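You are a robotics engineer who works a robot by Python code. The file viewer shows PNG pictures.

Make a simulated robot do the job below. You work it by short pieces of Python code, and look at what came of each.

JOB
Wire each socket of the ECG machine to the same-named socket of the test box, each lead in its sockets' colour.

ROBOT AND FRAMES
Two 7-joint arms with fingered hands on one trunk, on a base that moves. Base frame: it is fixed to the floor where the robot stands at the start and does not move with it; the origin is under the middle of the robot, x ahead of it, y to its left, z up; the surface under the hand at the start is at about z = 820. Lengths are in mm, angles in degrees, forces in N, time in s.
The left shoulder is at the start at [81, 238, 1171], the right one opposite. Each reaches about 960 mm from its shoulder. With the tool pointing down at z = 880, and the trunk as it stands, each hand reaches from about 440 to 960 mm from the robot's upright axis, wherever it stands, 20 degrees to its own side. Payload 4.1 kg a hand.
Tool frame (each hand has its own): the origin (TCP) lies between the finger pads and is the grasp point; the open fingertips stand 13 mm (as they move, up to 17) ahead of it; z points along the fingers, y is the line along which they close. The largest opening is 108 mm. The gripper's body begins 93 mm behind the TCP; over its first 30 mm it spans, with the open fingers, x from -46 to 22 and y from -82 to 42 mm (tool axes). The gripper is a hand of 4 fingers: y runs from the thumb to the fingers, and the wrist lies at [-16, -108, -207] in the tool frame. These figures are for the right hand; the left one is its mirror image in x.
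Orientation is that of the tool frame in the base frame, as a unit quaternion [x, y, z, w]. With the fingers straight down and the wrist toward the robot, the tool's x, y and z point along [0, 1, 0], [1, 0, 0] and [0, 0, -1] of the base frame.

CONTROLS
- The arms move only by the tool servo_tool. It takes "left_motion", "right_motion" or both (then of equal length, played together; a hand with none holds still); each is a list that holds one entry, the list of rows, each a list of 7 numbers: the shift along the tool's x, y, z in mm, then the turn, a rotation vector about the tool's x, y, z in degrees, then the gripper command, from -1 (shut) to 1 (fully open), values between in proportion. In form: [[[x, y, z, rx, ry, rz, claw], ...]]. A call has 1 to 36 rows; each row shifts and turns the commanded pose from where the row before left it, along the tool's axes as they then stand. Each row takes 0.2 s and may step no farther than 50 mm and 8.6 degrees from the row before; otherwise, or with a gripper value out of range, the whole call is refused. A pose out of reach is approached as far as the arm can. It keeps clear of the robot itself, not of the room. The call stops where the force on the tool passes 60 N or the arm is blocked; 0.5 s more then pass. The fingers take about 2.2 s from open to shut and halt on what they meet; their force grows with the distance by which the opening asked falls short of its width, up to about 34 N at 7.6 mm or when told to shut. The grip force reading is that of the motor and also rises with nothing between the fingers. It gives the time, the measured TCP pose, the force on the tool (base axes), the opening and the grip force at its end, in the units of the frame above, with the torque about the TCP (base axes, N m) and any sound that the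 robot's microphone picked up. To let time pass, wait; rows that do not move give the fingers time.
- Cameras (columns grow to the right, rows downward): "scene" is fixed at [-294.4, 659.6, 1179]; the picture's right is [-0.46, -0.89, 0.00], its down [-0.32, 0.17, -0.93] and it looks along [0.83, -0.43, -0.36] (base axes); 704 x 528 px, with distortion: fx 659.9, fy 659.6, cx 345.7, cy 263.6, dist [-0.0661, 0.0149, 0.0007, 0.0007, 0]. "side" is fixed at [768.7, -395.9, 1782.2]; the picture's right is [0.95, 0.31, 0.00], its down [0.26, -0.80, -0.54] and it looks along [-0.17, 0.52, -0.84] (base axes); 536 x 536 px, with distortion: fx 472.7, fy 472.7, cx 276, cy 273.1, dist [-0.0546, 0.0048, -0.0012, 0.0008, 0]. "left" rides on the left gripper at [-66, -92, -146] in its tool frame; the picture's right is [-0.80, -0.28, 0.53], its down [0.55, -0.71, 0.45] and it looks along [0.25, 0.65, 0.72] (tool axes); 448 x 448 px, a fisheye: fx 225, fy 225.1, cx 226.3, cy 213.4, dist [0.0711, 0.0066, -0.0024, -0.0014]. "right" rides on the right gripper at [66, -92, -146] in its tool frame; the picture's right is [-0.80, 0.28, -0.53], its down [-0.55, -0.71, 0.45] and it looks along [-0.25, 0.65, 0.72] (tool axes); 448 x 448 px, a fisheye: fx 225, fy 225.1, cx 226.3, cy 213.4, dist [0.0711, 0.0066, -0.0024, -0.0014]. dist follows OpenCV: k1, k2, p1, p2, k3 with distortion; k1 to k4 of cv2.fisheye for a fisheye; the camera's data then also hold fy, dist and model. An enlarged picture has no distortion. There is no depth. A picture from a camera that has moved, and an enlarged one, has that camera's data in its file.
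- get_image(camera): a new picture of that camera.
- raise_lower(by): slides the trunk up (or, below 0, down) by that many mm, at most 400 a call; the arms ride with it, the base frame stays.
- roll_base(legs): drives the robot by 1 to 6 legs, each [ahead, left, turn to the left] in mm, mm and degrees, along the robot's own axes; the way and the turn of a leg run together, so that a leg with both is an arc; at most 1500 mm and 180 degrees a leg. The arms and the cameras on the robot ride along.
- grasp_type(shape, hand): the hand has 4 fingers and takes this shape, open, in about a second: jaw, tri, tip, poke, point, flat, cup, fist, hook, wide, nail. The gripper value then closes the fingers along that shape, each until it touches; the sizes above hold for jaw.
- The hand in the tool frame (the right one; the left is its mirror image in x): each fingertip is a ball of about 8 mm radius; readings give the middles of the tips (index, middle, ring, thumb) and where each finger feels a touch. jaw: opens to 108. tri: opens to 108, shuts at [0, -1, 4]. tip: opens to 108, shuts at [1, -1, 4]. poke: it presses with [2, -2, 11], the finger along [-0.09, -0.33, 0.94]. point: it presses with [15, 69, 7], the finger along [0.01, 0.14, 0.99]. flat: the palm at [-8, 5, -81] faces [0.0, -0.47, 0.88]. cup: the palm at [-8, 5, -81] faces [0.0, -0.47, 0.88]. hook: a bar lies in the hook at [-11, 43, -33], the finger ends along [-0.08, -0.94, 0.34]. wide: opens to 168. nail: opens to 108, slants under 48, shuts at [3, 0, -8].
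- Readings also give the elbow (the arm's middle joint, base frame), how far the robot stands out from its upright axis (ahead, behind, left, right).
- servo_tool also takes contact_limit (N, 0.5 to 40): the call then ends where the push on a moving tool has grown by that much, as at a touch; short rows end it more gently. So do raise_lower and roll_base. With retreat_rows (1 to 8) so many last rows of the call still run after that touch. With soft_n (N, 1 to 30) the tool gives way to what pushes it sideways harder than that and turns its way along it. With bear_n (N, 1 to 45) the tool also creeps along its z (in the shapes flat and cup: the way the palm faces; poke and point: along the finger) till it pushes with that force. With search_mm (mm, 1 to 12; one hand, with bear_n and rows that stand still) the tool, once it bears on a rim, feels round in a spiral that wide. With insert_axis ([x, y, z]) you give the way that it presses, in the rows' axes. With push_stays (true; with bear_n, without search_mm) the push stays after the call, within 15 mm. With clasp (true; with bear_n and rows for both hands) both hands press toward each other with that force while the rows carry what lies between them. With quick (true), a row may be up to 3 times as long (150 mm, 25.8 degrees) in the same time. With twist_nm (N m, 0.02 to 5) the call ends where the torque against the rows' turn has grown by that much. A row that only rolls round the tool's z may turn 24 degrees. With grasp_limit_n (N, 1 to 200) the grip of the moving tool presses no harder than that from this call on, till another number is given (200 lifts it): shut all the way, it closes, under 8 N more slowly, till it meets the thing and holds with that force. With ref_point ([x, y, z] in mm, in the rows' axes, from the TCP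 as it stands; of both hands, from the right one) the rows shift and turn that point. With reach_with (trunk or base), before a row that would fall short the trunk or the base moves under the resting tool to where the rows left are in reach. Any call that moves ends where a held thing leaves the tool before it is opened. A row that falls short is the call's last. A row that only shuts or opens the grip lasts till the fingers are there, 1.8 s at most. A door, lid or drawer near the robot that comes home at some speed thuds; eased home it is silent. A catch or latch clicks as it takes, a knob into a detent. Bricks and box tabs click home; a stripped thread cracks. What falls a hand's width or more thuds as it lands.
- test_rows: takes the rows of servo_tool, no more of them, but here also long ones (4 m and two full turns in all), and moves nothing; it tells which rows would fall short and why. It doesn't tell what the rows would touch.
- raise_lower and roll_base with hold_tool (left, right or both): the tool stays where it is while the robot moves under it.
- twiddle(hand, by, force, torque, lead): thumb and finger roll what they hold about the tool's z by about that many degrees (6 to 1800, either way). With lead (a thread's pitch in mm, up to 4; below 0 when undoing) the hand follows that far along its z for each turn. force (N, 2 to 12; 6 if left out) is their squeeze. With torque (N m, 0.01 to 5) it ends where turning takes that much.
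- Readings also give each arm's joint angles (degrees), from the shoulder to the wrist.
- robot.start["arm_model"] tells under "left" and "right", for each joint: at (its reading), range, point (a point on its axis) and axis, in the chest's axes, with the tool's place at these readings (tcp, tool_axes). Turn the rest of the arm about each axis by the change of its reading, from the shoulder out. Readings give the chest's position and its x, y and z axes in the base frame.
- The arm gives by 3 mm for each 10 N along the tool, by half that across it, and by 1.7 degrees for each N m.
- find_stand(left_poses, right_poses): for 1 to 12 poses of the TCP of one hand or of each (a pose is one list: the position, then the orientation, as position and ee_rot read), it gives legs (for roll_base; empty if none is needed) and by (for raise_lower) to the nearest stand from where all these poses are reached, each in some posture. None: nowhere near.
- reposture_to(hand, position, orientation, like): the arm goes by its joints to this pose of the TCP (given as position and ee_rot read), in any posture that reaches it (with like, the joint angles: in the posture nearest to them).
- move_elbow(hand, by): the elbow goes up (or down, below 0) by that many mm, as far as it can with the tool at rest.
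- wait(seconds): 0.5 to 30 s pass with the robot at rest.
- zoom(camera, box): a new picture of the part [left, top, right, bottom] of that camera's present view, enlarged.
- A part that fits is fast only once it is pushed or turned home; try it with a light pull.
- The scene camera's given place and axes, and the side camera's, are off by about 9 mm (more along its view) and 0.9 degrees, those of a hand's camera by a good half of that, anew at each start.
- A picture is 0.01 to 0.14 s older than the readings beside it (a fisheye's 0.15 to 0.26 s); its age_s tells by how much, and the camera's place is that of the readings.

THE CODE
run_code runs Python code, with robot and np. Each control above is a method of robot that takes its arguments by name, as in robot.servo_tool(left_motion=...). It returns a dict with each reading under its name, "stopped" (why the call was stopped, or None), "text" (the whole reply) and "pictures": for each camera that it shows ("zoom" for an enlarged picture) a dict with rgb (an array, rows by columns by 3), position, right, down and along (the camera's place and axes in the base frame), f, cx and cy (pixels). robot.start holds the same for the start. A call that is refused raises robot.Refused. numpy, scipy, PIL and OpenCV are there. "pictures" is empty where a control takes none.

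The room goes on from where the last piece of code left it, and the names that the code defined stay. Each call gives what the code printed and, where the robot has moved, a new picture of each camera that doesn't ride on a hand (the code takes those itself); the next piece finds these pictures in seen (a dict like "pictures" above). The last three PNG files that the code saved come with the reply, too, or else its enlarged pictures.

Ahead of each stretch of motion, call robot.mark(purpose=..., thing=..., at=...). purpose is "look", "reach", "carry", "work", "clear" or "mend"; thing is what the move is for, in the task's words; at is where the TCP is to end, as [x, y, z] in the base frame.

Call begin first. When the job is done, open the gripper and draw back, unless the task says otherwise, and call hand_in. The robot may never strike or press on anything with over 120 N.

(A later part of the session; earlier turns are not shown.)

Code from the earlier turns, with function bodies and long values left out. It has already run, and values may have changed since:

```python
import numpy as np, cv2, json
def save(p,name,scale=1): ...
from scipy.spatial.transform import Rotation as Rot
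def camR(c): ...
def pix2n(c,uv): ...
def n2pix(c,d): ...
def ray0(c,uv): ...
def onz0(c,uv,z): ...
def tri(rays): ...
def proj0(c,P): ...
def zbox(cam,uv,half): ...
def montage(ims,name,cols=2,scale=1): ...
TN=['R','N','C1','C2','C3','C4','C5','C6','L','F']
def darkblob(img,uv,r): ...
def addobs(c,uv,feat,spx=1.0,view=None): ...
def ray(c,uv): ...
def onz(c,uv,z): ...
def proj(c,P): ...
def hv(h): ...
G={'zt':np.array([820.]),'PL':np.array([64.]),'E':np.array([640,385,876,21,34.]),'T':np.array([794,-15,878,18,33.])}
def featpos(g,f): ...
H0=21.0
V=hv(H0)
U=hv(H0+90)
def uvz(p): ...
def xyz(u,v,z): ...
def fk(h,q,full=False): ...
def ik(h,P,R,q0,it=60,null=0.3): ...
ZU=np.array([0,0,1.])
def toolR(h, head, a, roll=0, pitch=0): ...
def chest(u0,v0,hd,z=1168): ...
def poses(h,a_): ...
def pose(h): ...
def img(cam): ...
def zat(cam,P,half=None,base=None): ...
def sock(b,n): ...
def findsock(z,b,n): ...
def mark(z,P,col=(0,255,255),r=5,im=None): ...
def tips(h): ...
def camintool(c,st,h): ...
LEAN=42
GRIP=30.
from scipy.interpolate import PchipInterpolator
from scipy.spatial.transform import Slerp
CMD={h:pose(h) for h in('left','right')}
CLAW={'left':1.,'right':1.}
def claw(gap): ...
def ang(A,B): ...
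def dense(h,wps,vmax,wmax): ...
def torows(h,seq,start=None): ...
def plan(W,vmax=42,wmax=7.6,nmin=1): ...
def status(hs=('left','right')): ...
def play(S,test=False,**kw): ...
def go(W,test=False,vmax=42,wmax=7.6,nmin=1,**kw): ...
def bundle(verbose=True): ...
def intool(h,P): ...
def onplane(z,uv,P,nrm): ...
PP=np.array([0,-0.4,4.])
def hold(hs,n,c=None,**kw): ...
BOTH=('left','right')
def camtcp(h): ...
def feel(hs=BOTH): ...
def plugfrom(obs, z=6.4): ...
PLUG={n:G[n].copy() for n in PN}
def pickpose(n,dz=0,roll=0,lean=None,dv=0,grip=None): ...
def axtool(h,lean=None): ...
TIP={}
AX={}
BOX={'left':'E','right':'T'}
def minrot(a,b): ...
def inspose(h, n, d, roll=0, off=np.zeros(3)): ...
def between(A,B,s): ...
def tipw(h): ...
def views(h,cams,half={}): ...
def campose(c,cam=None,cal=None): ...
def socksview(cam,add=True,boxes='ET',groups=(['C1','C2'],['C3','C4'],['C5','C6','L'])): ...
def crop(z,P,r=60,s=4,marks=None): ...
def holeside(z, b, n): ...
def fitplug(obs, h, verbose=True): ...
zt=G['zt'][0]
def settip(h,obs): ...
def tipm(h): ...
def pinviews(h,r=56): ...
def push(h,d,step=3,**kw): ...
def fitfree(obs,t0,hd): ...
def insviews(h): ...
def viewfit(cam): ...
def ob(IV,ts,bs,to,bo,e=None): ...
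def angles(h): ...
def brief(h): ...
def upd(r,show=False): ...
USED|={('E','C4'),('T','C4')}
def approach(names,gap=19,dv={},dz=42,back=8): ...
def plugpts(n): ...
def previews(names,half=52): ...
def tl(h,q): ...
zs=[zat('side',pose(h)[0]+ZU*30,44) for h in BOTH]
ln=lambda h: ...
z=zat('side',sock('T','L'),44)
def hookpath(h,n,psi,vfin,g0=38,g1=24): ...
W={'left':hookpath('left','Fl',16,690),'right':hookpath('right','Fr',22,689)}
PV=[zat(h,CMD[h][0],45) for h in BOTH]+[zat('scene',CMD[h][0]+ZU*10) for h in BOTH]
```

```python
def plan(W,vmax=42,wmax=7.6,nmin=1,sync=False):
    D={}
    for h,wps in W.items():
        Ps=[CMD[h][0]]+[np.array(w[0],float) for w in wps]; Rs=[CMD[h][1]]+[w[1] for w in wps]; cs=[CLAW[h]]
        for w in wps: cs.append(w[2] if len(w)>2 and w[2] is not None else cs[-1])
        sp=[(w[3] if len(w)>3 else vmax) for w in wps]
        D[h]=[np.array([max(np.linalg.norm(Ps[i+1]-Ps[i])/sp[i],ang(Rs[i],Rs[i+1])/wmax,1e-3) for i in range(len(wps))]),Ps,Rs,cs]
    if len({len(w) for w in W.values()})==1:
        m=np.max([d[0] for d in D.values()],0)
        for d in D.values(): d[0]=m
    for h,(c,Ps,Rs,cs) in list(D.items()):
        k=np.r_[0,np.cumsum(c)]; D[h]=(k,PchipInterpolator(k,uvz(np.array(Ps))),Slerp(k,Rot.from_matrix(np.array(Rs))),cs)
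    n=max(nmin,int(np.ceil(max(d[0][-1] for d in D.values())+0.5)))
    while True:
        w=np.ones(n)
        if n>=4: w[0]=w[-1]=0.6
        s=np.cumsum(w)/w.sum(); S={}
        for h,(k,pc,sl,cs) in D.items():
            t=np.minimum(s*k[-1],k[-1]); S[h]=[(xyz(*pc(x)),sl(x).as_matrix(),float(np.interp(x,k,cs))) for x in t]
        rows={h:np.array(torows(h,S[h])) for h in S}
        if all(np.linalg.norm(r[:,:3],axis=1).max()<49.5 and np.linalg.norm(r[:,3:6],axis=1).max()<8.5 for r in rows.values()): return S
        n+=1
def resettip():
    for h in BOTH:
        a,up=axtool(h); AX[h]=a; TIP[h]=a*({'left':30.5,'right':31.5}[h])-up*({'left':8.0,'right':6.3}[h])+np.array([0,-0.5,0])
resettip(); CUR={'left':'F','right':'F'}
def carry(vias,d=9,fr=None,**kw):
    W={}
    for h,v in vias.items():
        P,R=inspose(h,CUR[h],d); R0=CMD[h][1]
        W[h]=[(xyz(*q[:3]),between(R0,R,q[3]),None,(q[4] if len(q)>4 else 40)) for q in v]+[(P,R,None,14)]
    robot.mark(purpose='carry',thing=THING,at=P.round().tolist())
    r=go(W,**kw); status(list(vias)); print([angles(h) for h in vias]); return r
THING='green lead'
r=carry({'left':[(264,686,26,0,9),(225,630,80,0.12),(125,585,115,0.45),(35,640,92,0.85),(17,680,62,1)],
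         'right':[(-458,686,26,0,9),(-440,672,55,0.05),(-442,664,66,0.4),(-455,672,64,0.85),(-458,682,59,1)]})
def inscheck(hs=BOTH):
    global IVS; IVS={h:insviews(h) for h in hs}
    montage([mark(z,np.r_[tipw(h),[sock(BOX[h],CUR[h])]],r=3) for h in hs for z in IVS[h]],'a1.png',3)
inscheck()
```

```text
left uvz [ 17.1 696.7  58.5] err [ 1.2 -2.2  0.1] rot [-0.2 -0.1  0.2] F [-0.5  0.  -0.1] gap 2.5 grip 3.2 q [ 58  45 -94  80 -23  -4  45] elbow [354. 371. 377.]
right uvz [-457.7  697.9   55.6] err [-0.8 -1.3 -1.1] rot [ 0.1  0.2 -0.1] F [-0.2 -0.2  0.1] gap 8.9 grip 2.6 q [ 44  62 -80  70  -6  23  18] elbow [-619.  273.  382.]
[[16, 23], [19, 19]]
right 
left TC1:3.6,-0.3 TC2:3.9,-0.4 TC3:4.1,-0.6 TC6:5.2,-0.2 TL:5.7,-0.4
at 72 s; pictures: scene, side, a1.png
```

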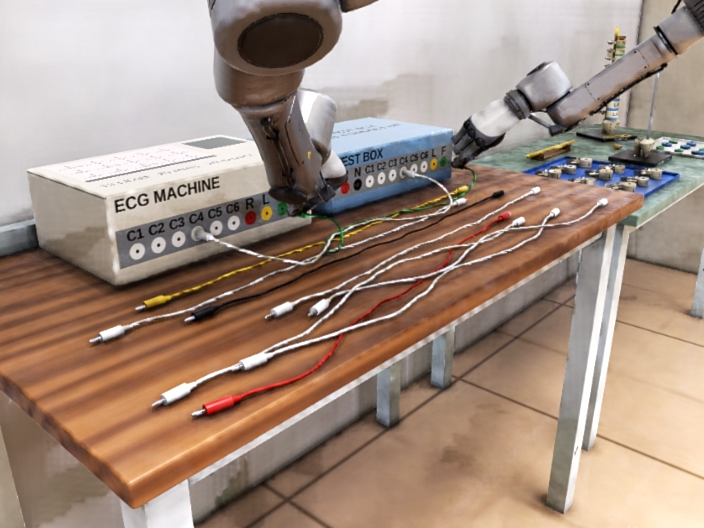

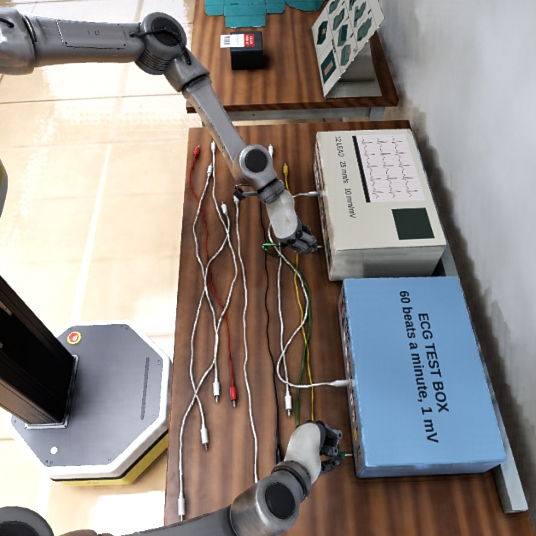

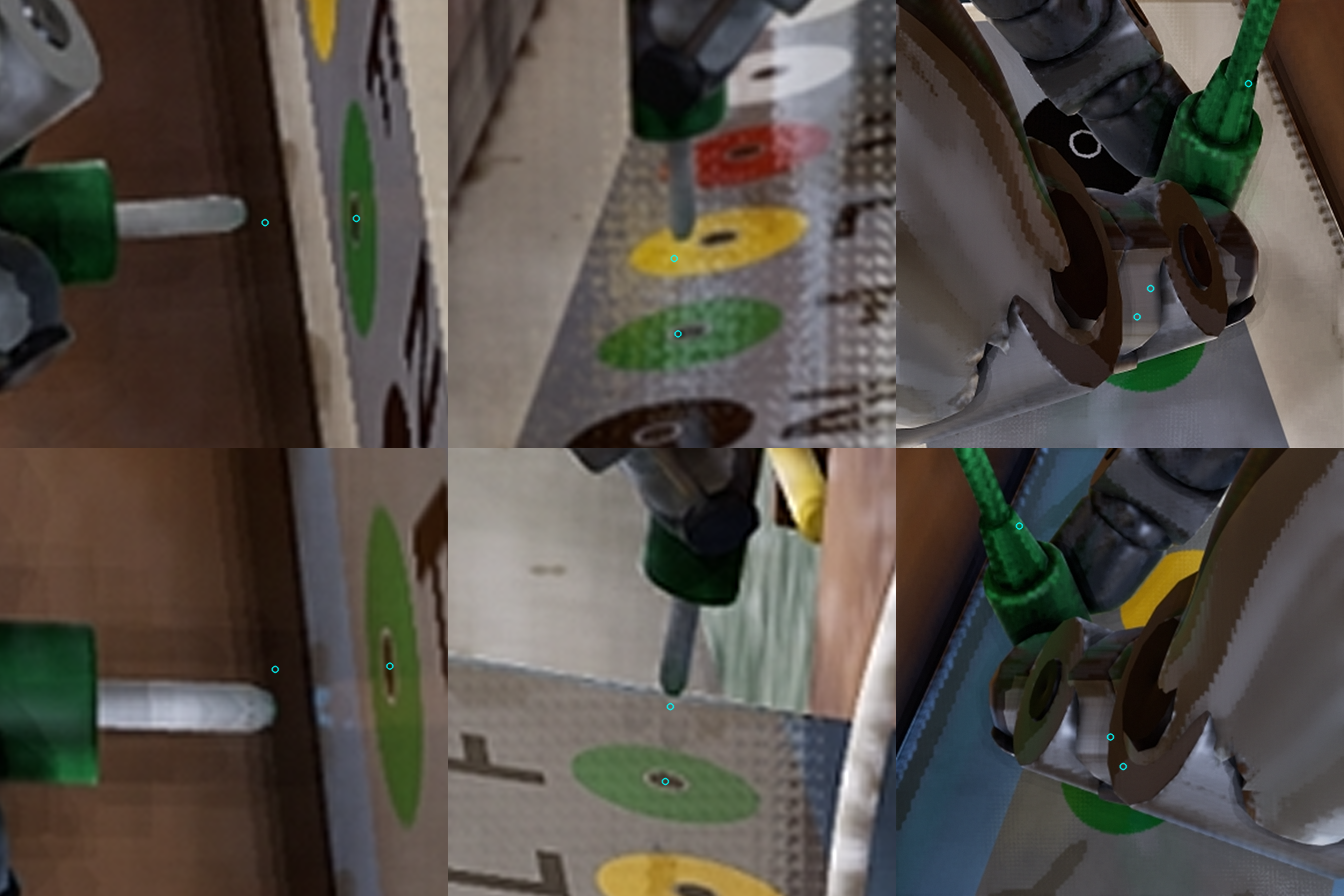

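```python
def meas(h,ts,bs,to,bo,e=None,hs=None,ho=None):
    IV=IVS[h]; S=sock(BOX[h],CUR[h])
    ds=proj(IV[0],S)[0]-hs if hs else 0; do=proj(IV[1],S)[0]-ho if ho else 0
    f=lambda p,d: None if p is None else np.array(p)+d
    settip(h,ob(IV,f(ts,ds),f(bs,ds),f(to,do),f(bo,do),e))
meas('left',(246,213),(112,221),(234,240),(231,130),(344,63),hs=(355,220),ho=(242,331))
meas('right',(277,261),(96,256),(225,248),(240,142),(99,74),hs=(389,220),ho=(217,333))
def enter(hs=BOTH,d=-6):
    robot.mark(purpose='work',thing=THING+' into '+CUR[hs[0]],at=inspose(hs[0],CUR[hs[0]],-14)[0].round().tolist())
    r=go({h:[(*inspose(h,CUR[h],3),None,4),(*inspose(h,CUR[h],d),None,3)] for h in hs})
    for h in hs: brief(h)
enter(d=-6)
montage(pinviews('left')+pinviews('right'),'a1.png',2,0.75)
```

```text
left tip-plan uvz [ 2.1 -1.1 -0.7] yaw,pitch [ 4.7 -2.2] res 1.8
  tip to hole uvz [  2.1 -10.1  -0.7]
right tip-plan uvz [-2.7 -0.1 -0.6] yaw,pitch [-4.1  3.5] res 1.7
  tip to hole uvz [-2.4 -9.1 -0.6]
left t 73.4 tip [0.  3.1 1.2] F [ 0.  -1.5 -0.1] grip 2.4 ang [11, 19] tips [-0.8, 10.4, 4.9] [-0.7, -11.9, 2.8] 
right t 73.4 tip [-1.9  2.9 -1.6] F [-1.2 -2.6 -0.8] grip 2.8 ang [14, 21] tips [1.8, 11.2, 4.0] [1.0, -11.1, 2.8]
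at 73 s; pictures: scene, side, a1.png
```

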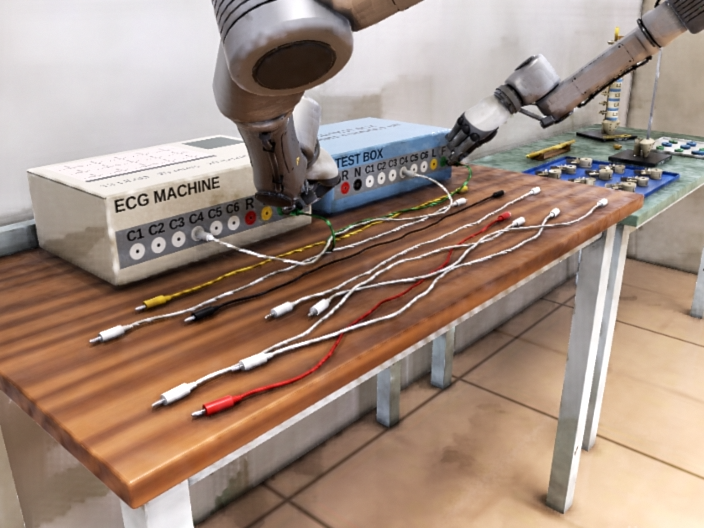

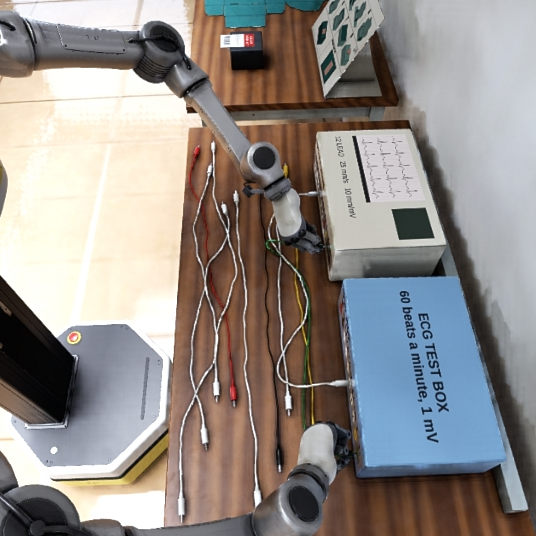

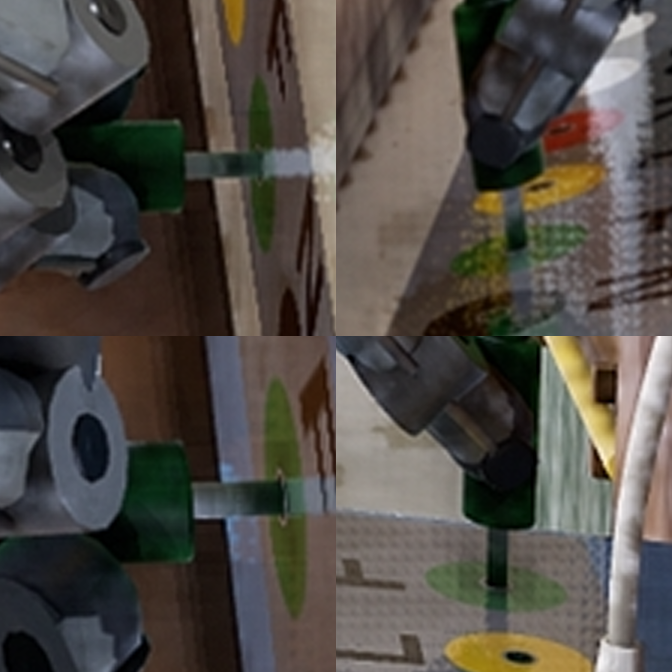

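```python
def pushes(hs,d,lim=None,dz=0):
    kw={'grasp_limit_n':lim} if lim else {}
    n=max(1,int(np.ceil(abs(d)/3.6)))
    r=play({h:[(CMD[h][0]+(hv(G[BOX[h]][3])*d+ZU*dz)*(i+1)/n,CMD[h][1],CLAW[h]) for i in range(n)] for h in hs},**kw)
    for h in hs: brief(h)
    return r
for i in range(2):
    r=pushes(BOTH,3.5,8)
    an=angles('left')+angles('right')
    if r.get('heard') or None in an or max(np.mean(an[:2]),np.mean(an[2:]))>30: break
montage(pinviews('left')+pinviews('right'),'a1.png',2,0.75)
```

```text
left t 74.1 tip [0.8 5.8 1.5] F [-0.1 -2.6  0.3] grip 7.2 ang [17, 21] tips [-0.8, 10.4, 4.9] [-0.2, -12.2, 4.5] 
right t 74.1 tip [-2.5  8.6 -2.7] F [ 0.  -1.2  1.6] grip 4.8 ang [52, 49] tips [2.3, 6.1, 2.9] [1.0, -7.2, 2.0]
at 74 s; pictures: scene, side, a1.png
```

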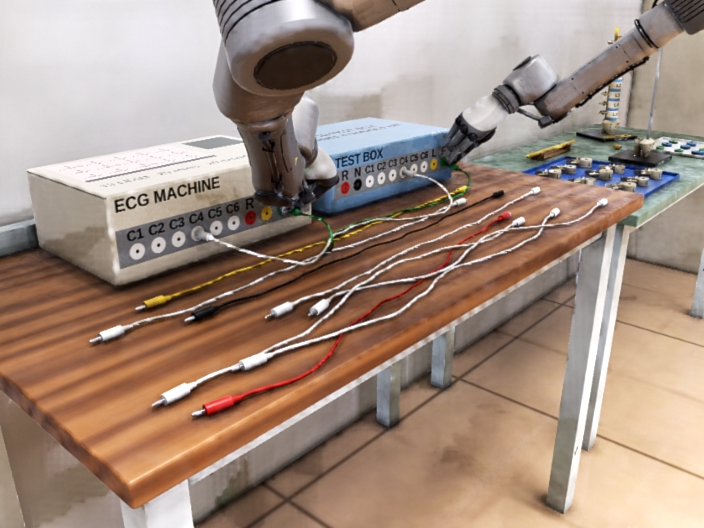

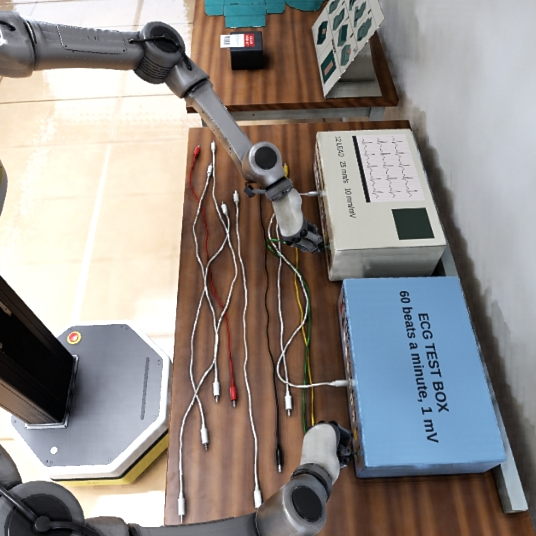

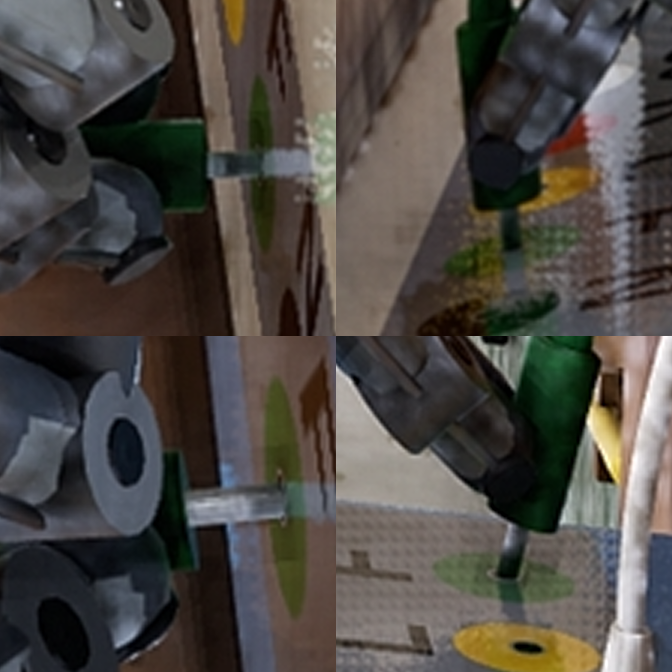

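```python
nl=hv(G['E'][3])
r=play({'left':[(CMD['left'][0]+nl*3.5,CMD['left'][1],-1)],'right':[(CMD['right'][0]+ZU*0.5,CMD['right'][1],claw(17))]}); brief('left'); brief('right')
for i in range(3):
    an=angles('left')
    if r.get('heard') or None in an or np.mean(an)>32: break
    r=pushes(['left'],3.5)
montage(pinviews('left')+pinviews('right'),'a1.png',2)
```

```text
left t 74.9 tip [-0.4  9.1  0.1] F [ 1.2 -4.6  0.4] grip 7.9 ang [19, 15] tips [-0.7, 8.5, 5.6] [-1.1, -11.1, 3.6] 
right t 74.9 tip [-2.3  8.9 -2.9] F [ 0.5 -1.1  1.5] grip 0.2 ang [53, 59] tips [1.6, 7.7, 3.5] [1.3, -7.2, 2.2] 
left t 75.9 tip [-0.4 10.7  0.3] F [ 1.  -8.8  1.1] grip 7.9 ang [28, 28] tips [-0.7, 8.5, 5.6] [-1.1, -11.1, 3.6] 
left t 76.6 tip [ 0.8 14.5  0.7] F [ 0.3 -8.2  1.4] grip 7.5 ang [24, 24] tips [-0.7, 8.5, 5.6] [-1.1, -11.1, 3.6] (76.6, 'snap')
at 77 s; pictures: scene, side, a1.png
```

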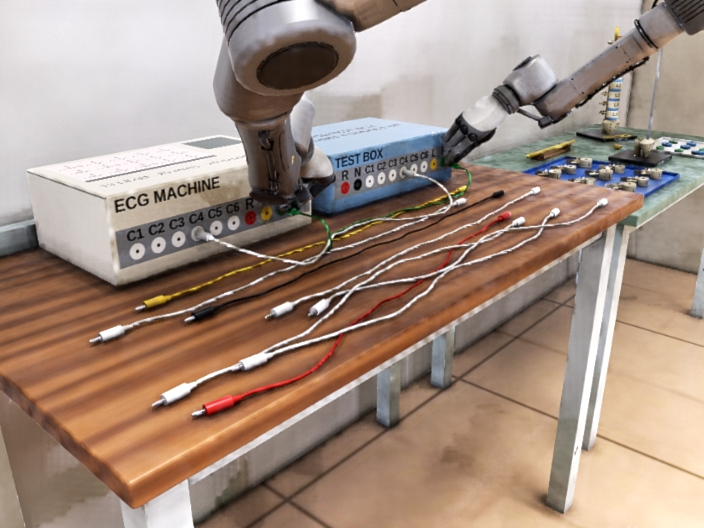

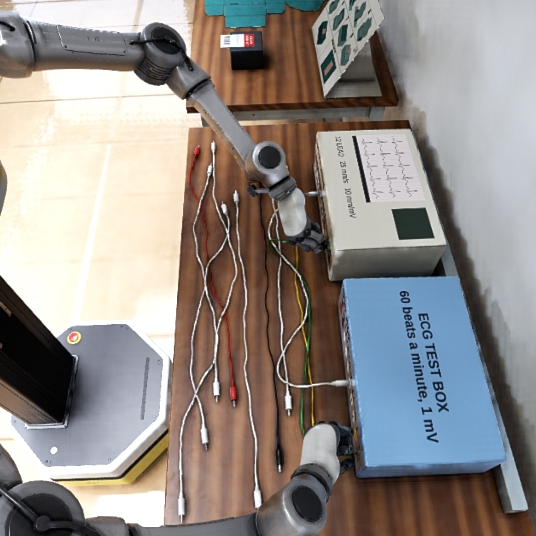

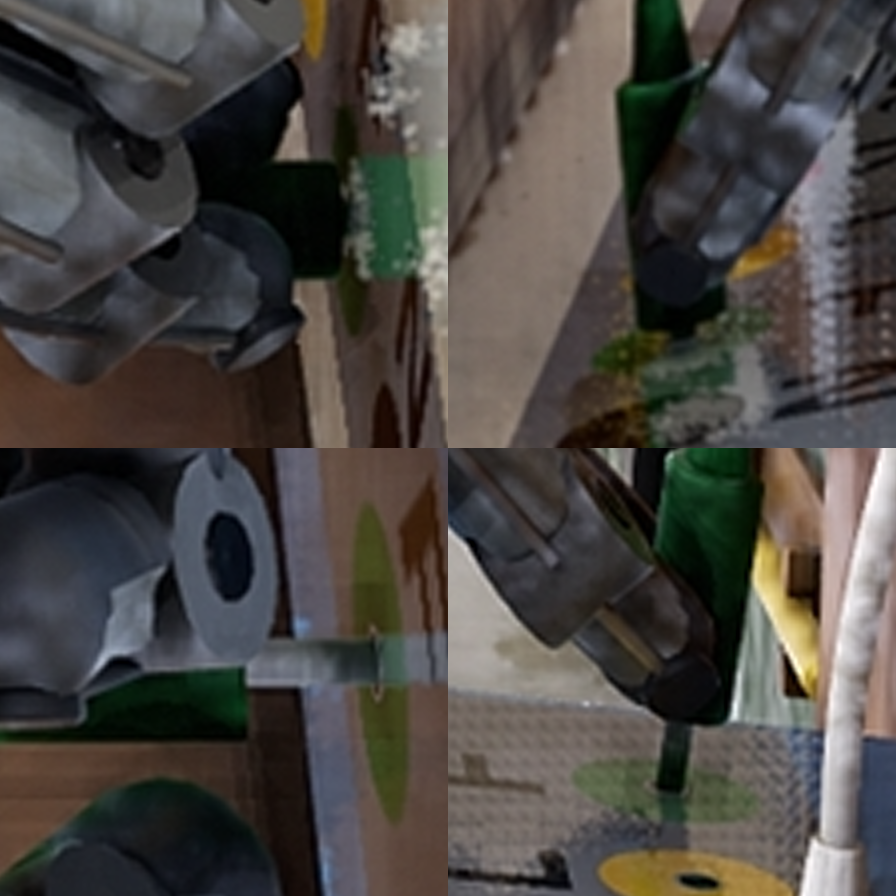

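```python
nr=hv(G['T'][3])
robot.mark(purpose='mend',thing='green lead',at=(CMD['right'][0]-nr*7-ZU*5.5).round().tolist())
r=play({'right':[(CMD['right'][0]-(nr*7+ZU*5.5)*s,CMD['right'][1],claw(17)) for s in(0.5,1)],'left':[(CMD['left'][0]-nl*6*s,CMD['left'][1],-1) for s in(0.5,1)]}); brief('left'); brief('right')
r=play({'right':[(CMD['right'][0],CMD['right'][1],-1)]*4,'left':[(CMD['left'][0]+nl*1.5,CMD['left'][1],claw(17))]*4},grasp_limit_n=9); brief('right')
montage(pinviews('left')+pinviews('right'),'a1.png',2,0.75)
```

```text
left t 78.2 tip [ 1.9 15.7  1.1] F [-0.7  2.5  0.4] grip 6.4 ang [18, 22] tips [-0.9, 10.3, 5.1] [-1.1, -11.1, 3.6] 
right t 78.2 tip [-0.8  2.1 -7.2] F [ 0.6 -0.1  0. ] grip 0.1 ang [None, None] tips [0.1, 16.0, 3.9] [-0.1, -17.1, 4.4] 
right t 79.8 tip [-0.7  2.  -7.1] F [0.9 1.1 0.5] grip 8.5 ang [-3, -7] tips [1.1, 12.1, 4.5] [1.2, -10.6, 3.6]
at 80 s; pictures: scene, side, a1.png
```

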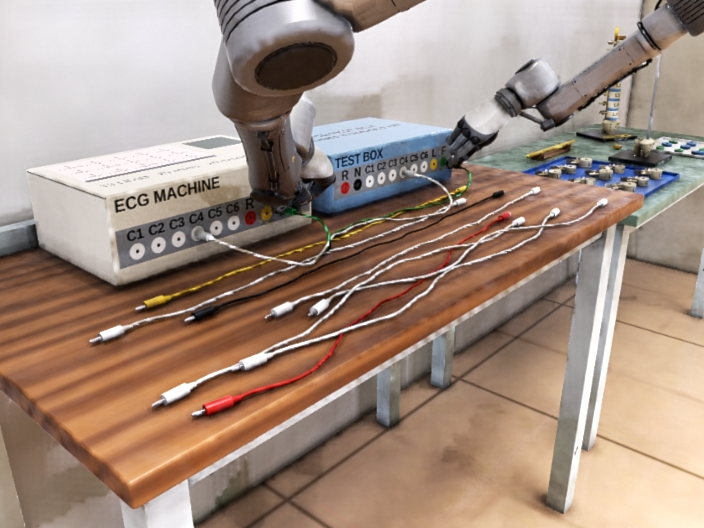

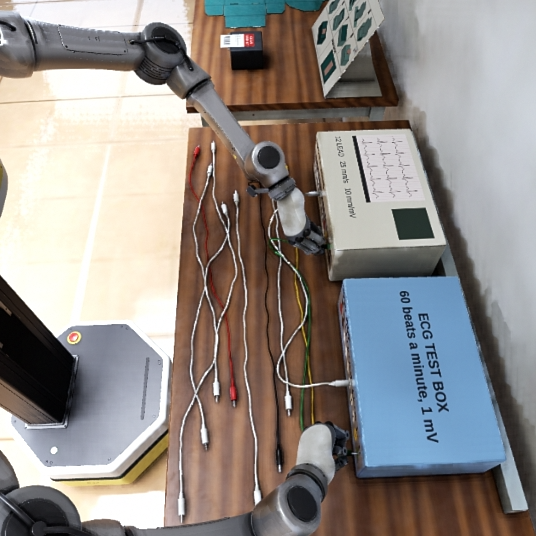

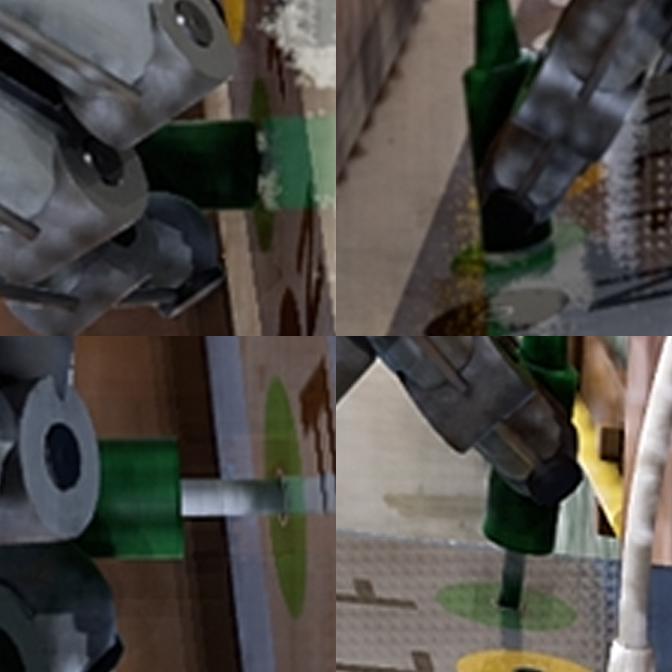

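```python
USED|={('E','F')}
robot.mark(purpose='work',thing='green lead into F',at=(CMD['right'][0]+nr*12).round().tolist())
r=pushes(['right'],7,dz=1.2)
for i in range(4):
    an=angles('right')
    if r.get('heard') or None in an or abs(np.mean(an))>32: break
    r=pushes(['right'],3.5)
montage(pinviews('right'),'a1.png',2,0.75)
```

```text
right t 80.7 tip [-1.8  4.1 -8.1] F [ 0.1 -8.2  1. ] grip 8.6 ang [-5, 5] tips [1.1, 12.1, 4.5] [0.7, -9.7, 3.5] 
right t 81.4 tip [-0.9  7.8 -7.3] F [-1.  -9.9  3.2] grip 9.1 ang [0, 2] tips [2.2, 12.0, 3.8] [0.7, -9.7, 3.5] 
right t 82.1 tip [-0.4 12.9 -5.5] F [-3.3 -6.   3.1] grip 8.7 ang [9, 17] tips [2.2, 9.3, 2.8] [0.5, -8.3, 2.1] 
right t 83.0 tip [-2.2 14.6 -5.3] F [-1.9 -9.5  3. ] grip 9.0 ang [-8, 11] tips [2.2, 9.3, 2.8] [0.5, -8.3, 2.1] 
right t 83.7 tip [-1.2 17.2 -5.4] F [ -3.  -10.5   3.6] grip 9.0 ang [20, 25] tips [2.2, 9.3, 2.8] [0.5, -8.3, 2.1]
at 84 s; pictures: scene, side, a1.png
```

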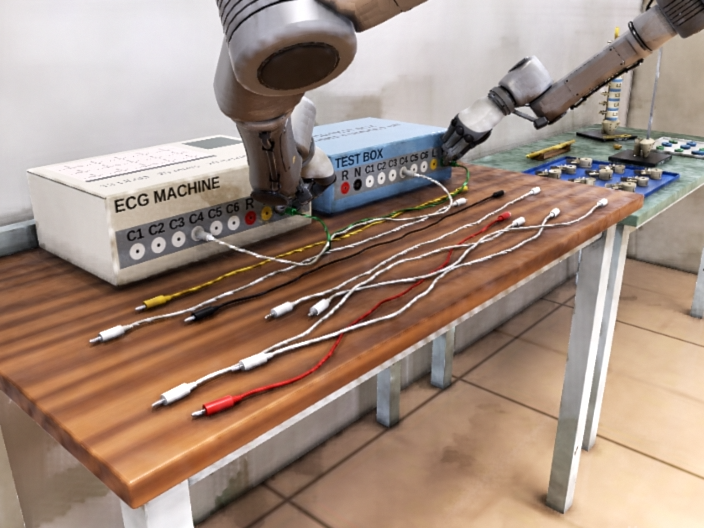

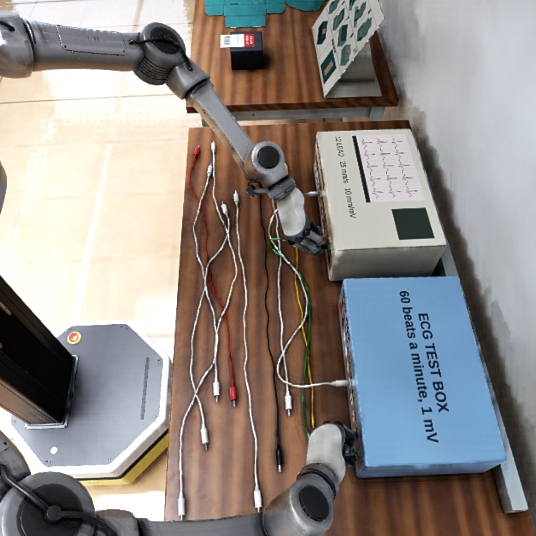

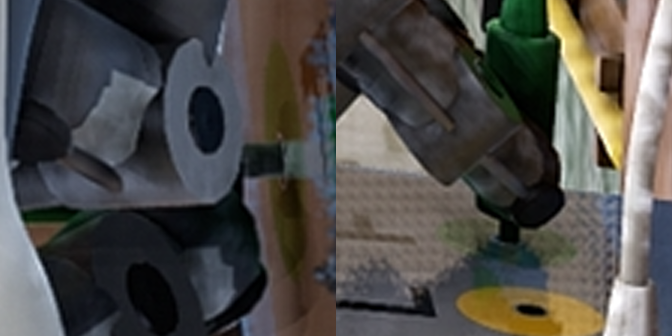

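```python
robot.mark(purpose='mend',thing='green lead',at=(CMD['right'][0]-nr*13).round().tolist())
p0,R0=CMD['right']
r=play({'right':[(p0-nr*3.5-U*1.2+ZU*1.2,R0,claw(17))]*3+[(p0-nr*8-U*1.2+ZU*1.2,R0,claw(17)),(p0-nr*13-U*1.2+ZU*1.2,R0,claw(17))]}); brief('right')
r=hold(['right'],4,-1,grasp_limit_n=13); brief('right')
montage(pinviews('right',75)[:2],'a1.png',2,0.75)
```

```text
right t 85.3 tip [-1.7  8.5 -5.6] F [ 0.6  0.4 -0.1] grip 0.0 ang [None, None] tips [1.2, 16.9, 4.9] [0.3, -16.6, 4.1] 
right t 88.0 tip [-2.   8.  -5.3] F [1.6 0.9 0.7] grip 12.8 ang [10, -3] tips [0.4, 9.7, 3.8] [1.6, -12.2, 3.4]
at 88 s; pictures: scene, side, a1.png
```

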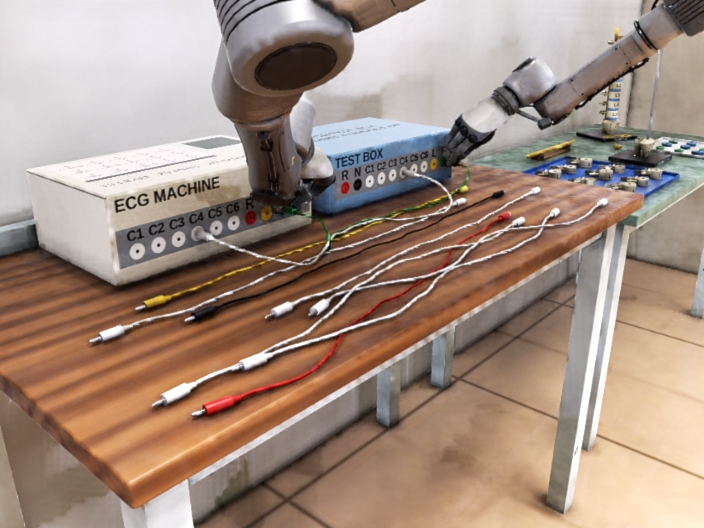

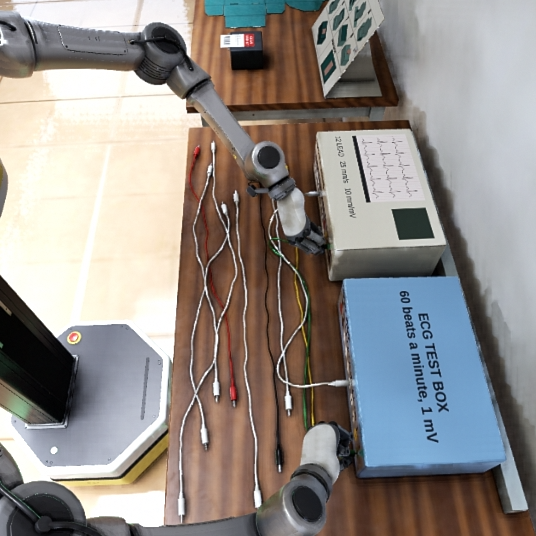

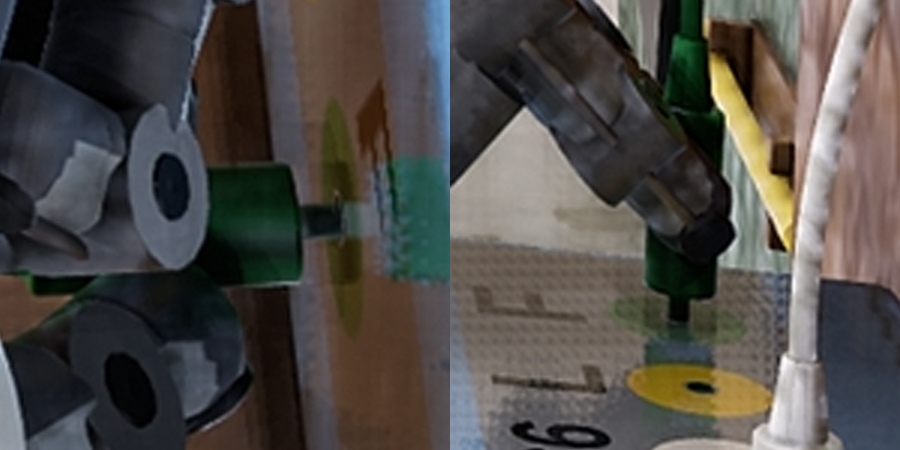

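```python
robot.mark(purpose='work',thing='green lead into F',at=(CMD['right'][0]+nr*5).round().tolist())
r=pushes(['right'],7,dz=0.5)
for i in range(3):
    an=angles('right')
    if r.get('heard') or None in an or abs(np.mean(an))>32: break
    r=pushes(['right'],2.5)
if r.get('heard'): r=pushes(['right'],-6.5)
montage(pinviews('right',75),'a1.png',2,0.75)
```

```text
right t 88.9 tip [-2.   9.3 -4.4] F [  2.3 -10.5   0.7] grip 12.9 ang [12, 6] tips [0.4, 9.7, 3.8] [1.0, -10.9, 3.3] 
right t 89.6 tip [-2.  14.2 -4.3] F [ 1.6 -8.8 -0.4] grip 13.5 ang [14, 5] tips [0.4, 9.7, 3.8] [1.0, -10.9, 3.3] (89.6, 'snap')
right t 90.5 tip [-1.9 12.2 -4. ] F [ 0.8  3.  -0.9] grip 12.9 ang [23, 12] tips [0.4, 9.7, 3.8] [0.9, -11.8, 2.4]
at 91 s; pictures: scene, side, a1.png
```

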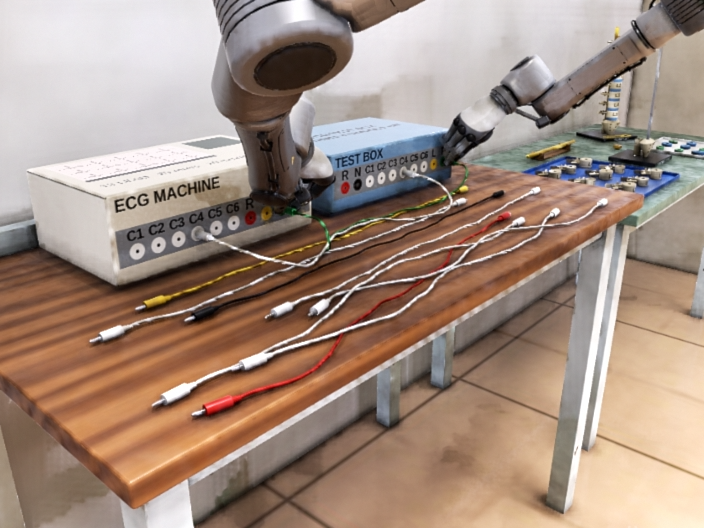

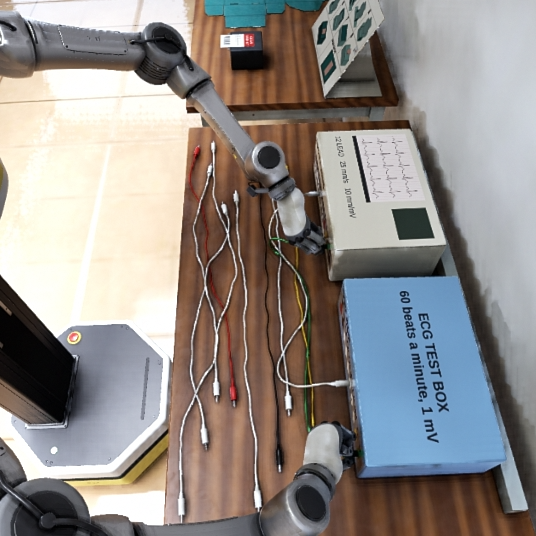

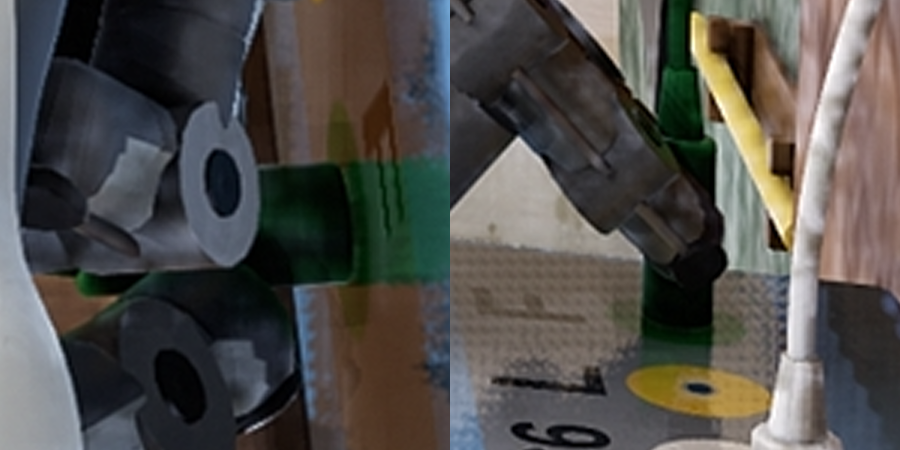

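```python
USED|={('T','F')}
P=xyz(-410,645,15)
LV=[zat('scene',P),zat('left',P),zat('side',P+U*40),zat('right',P,75)]
montage([mark(z,np.r_[plugpts('Lr'),plugpts('Er'),plugpts('Nr')],r=3) for z in LV],'a1.png',2)
```

```text
at 91 s; pictures: a1.png
```

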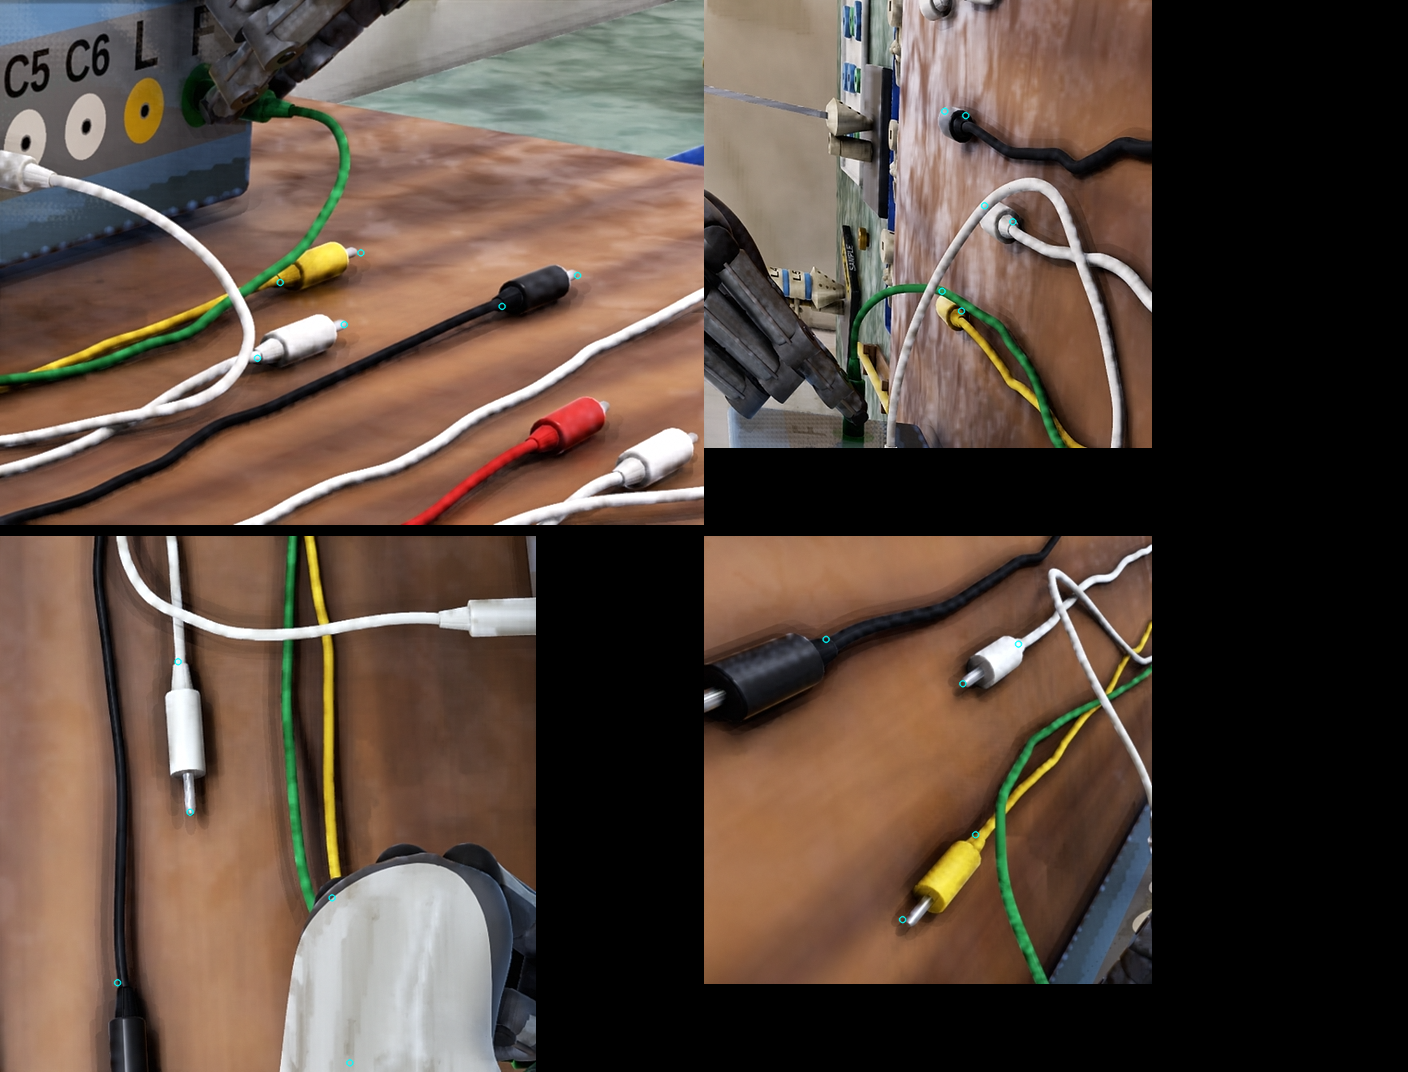

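```python
def curve3(zA,pa,zB,pb):
    pb=np.array(pb,float); s=np.r_[0,np.cumsum(np.linalg.norm(np.diff(pb,axis=0),axis=1))]; t=np.linspace(0,s[-1],300)
    pb=PchipInterpolator(s,pb)(t); oB,dB=ray(zB,pb); out=[]
    for q in pa:
        oA,dA=ray(zA,q); n=np.cross(dA[0],dB); dist=np.abs(n@(oB-oA))/np.linalg.norm(n,axis=1); i=dist.argmin()
        out.append(np.r_[uvz(tri([(oA,dA),(oB,dB[i])])[0]),dist[i]])
    return np.array(out)
print(curve3(LV[0],[(295,111),(325,120),(345,150),(340,190),(320,228),(290,260),(255,283),(200,325),(140,345)],LV[3],[(340,445),(315,385),(298,320),(298,270),(310,235),(335,205),(380,178)]))
print(curve3(LV[1],[(152,345),(160,310),(185,292),(215,287),(250,297),(290,325),(320,365)],LV[3],[(340,445),(315,385),(298,320),(298,270),(310,235),(335,205),(380,178)]))
PLUG['Lr']=plugfrom([(LV[0],(358,251),(277,281)),(LV[3],(206,386),(276,301))])
```

```text
[[-451.2  693.9   50.2    5.6]
 [-454.7  685.4   50.2    0.1]
 [-444.5  670.3   43.6    0.1]
 [-426.8  660.5   34.3    0. ]
 [-389.3  644.4   30.8    0. ]
 [-386.5  653.9   19.     0.7]
 [-365.2  653.4   15.1    0. ]
 [-341.7  658.8    4.6    0. ]
 [-362.3  696.1  -13.8    0.1]]
[[-450.3  694.8   48.4    3.8]
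 [-449.3  679.3   46.2    0. ]
 [-433.3  667.3   36.1    0.1]
 [-408.5  659.6   25.6    0.1]
 [-379.9  657.3   14.2    0. ]
 [-328.8  657.8    6.7    0. ]
 [-342.9  674.   -12.3    0. ]]
plug [-450.8  667.2    6.4] -89.3 res 1.2
at 91 s; pictures: none, as the robot has not moved
```

```python
def pp(h,u,v,z,hd,gap=None,sp=42):
    R=toolR(h,H0+hd,LEAN); return (xyz(u,v,z)-R@PP,R,None if gap is None else claw(gap),sp)
def release(h):
    n=hv(G[BOX[h]][3]); return play({h:[(CMD[h][0]+n*1.5,CMD[h][1],claw(17))]*3})
robot.mark(purpose='clear',thing='green lead',at=(CMD['right'][0]+ZU*25-V*12).round().tolist())
release('right')
THING='yellow lead'; NM={'left':'Ll','right':'Lr'}
Pl,Rl_=pickpose('Ll')
robot.mark(purpose='reach',thing=THING,at=pickpose('Lr')[0].round().tolist())
up=lambda h:(CMD[h][0]+ZU*27-V*10,CMD[h][1],None,14)
W={'right':[up('right'),pp('right',-425,700,74,-40,10),pp('right',-430,695,25,-72,8,16),pp('right',-430,672,24,-87,17,9),pp('right',-421,667,24,-89.3,19,7)],
   'left':[up('left'),pp('left',130,660,120,35,19),pp('left',255,650,100,70),pp('left',305,655,62,86),(Pl+ZU*40-V*4,Rl_,claw(19),14)]}
r=go(W); status(); feel()
PV=previews(NM); AP=np.concatenate([plugpts(n) for n in NM.values()])
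montage([mark(z,AP,r=3) for z in PV[:2]],'a1.png',2); montage([mark(z,AP,r=3) for z in PV[2:]],'a2.png',2)
```

```text
left uvz [313.1 654.9  51.4] err [-0.2 -1.7  0.8] rot [-0.2  0.   0.1] F [-0.4 -0.3  1.1] gap 16.0 grip 0.1 q [  61   54 -104   93   16  -74   77] elbow [392. 352. 415.]
right uvz [-418.3  666.6   27.1] err [ 0.1 -0.8  0.1] rot [ 0.3  0.3 -0. ] F [-0.3 -0.3  0.7] gap 17.9 grip 0.0 q [ 46  42 -79  85   7 -80  60] elbow [-520.  328.  310.]
{'left_fingertips': [[0.0, 16.6, 5.0], [8.9, -4.8, -50.4], [27.5, -7.4, -60.1], [0.6, -17.8, 3.8]], 'right_fingertips': [[-0.2, 16.4, 5.1], [-9.1, -4.1, -51.0], [-27.0, -7.9, -59.8], [-1.4, -18.1, 2.2]]} 96.3
at 96 s; pictures: scene, side, a1.png, a2.png
```

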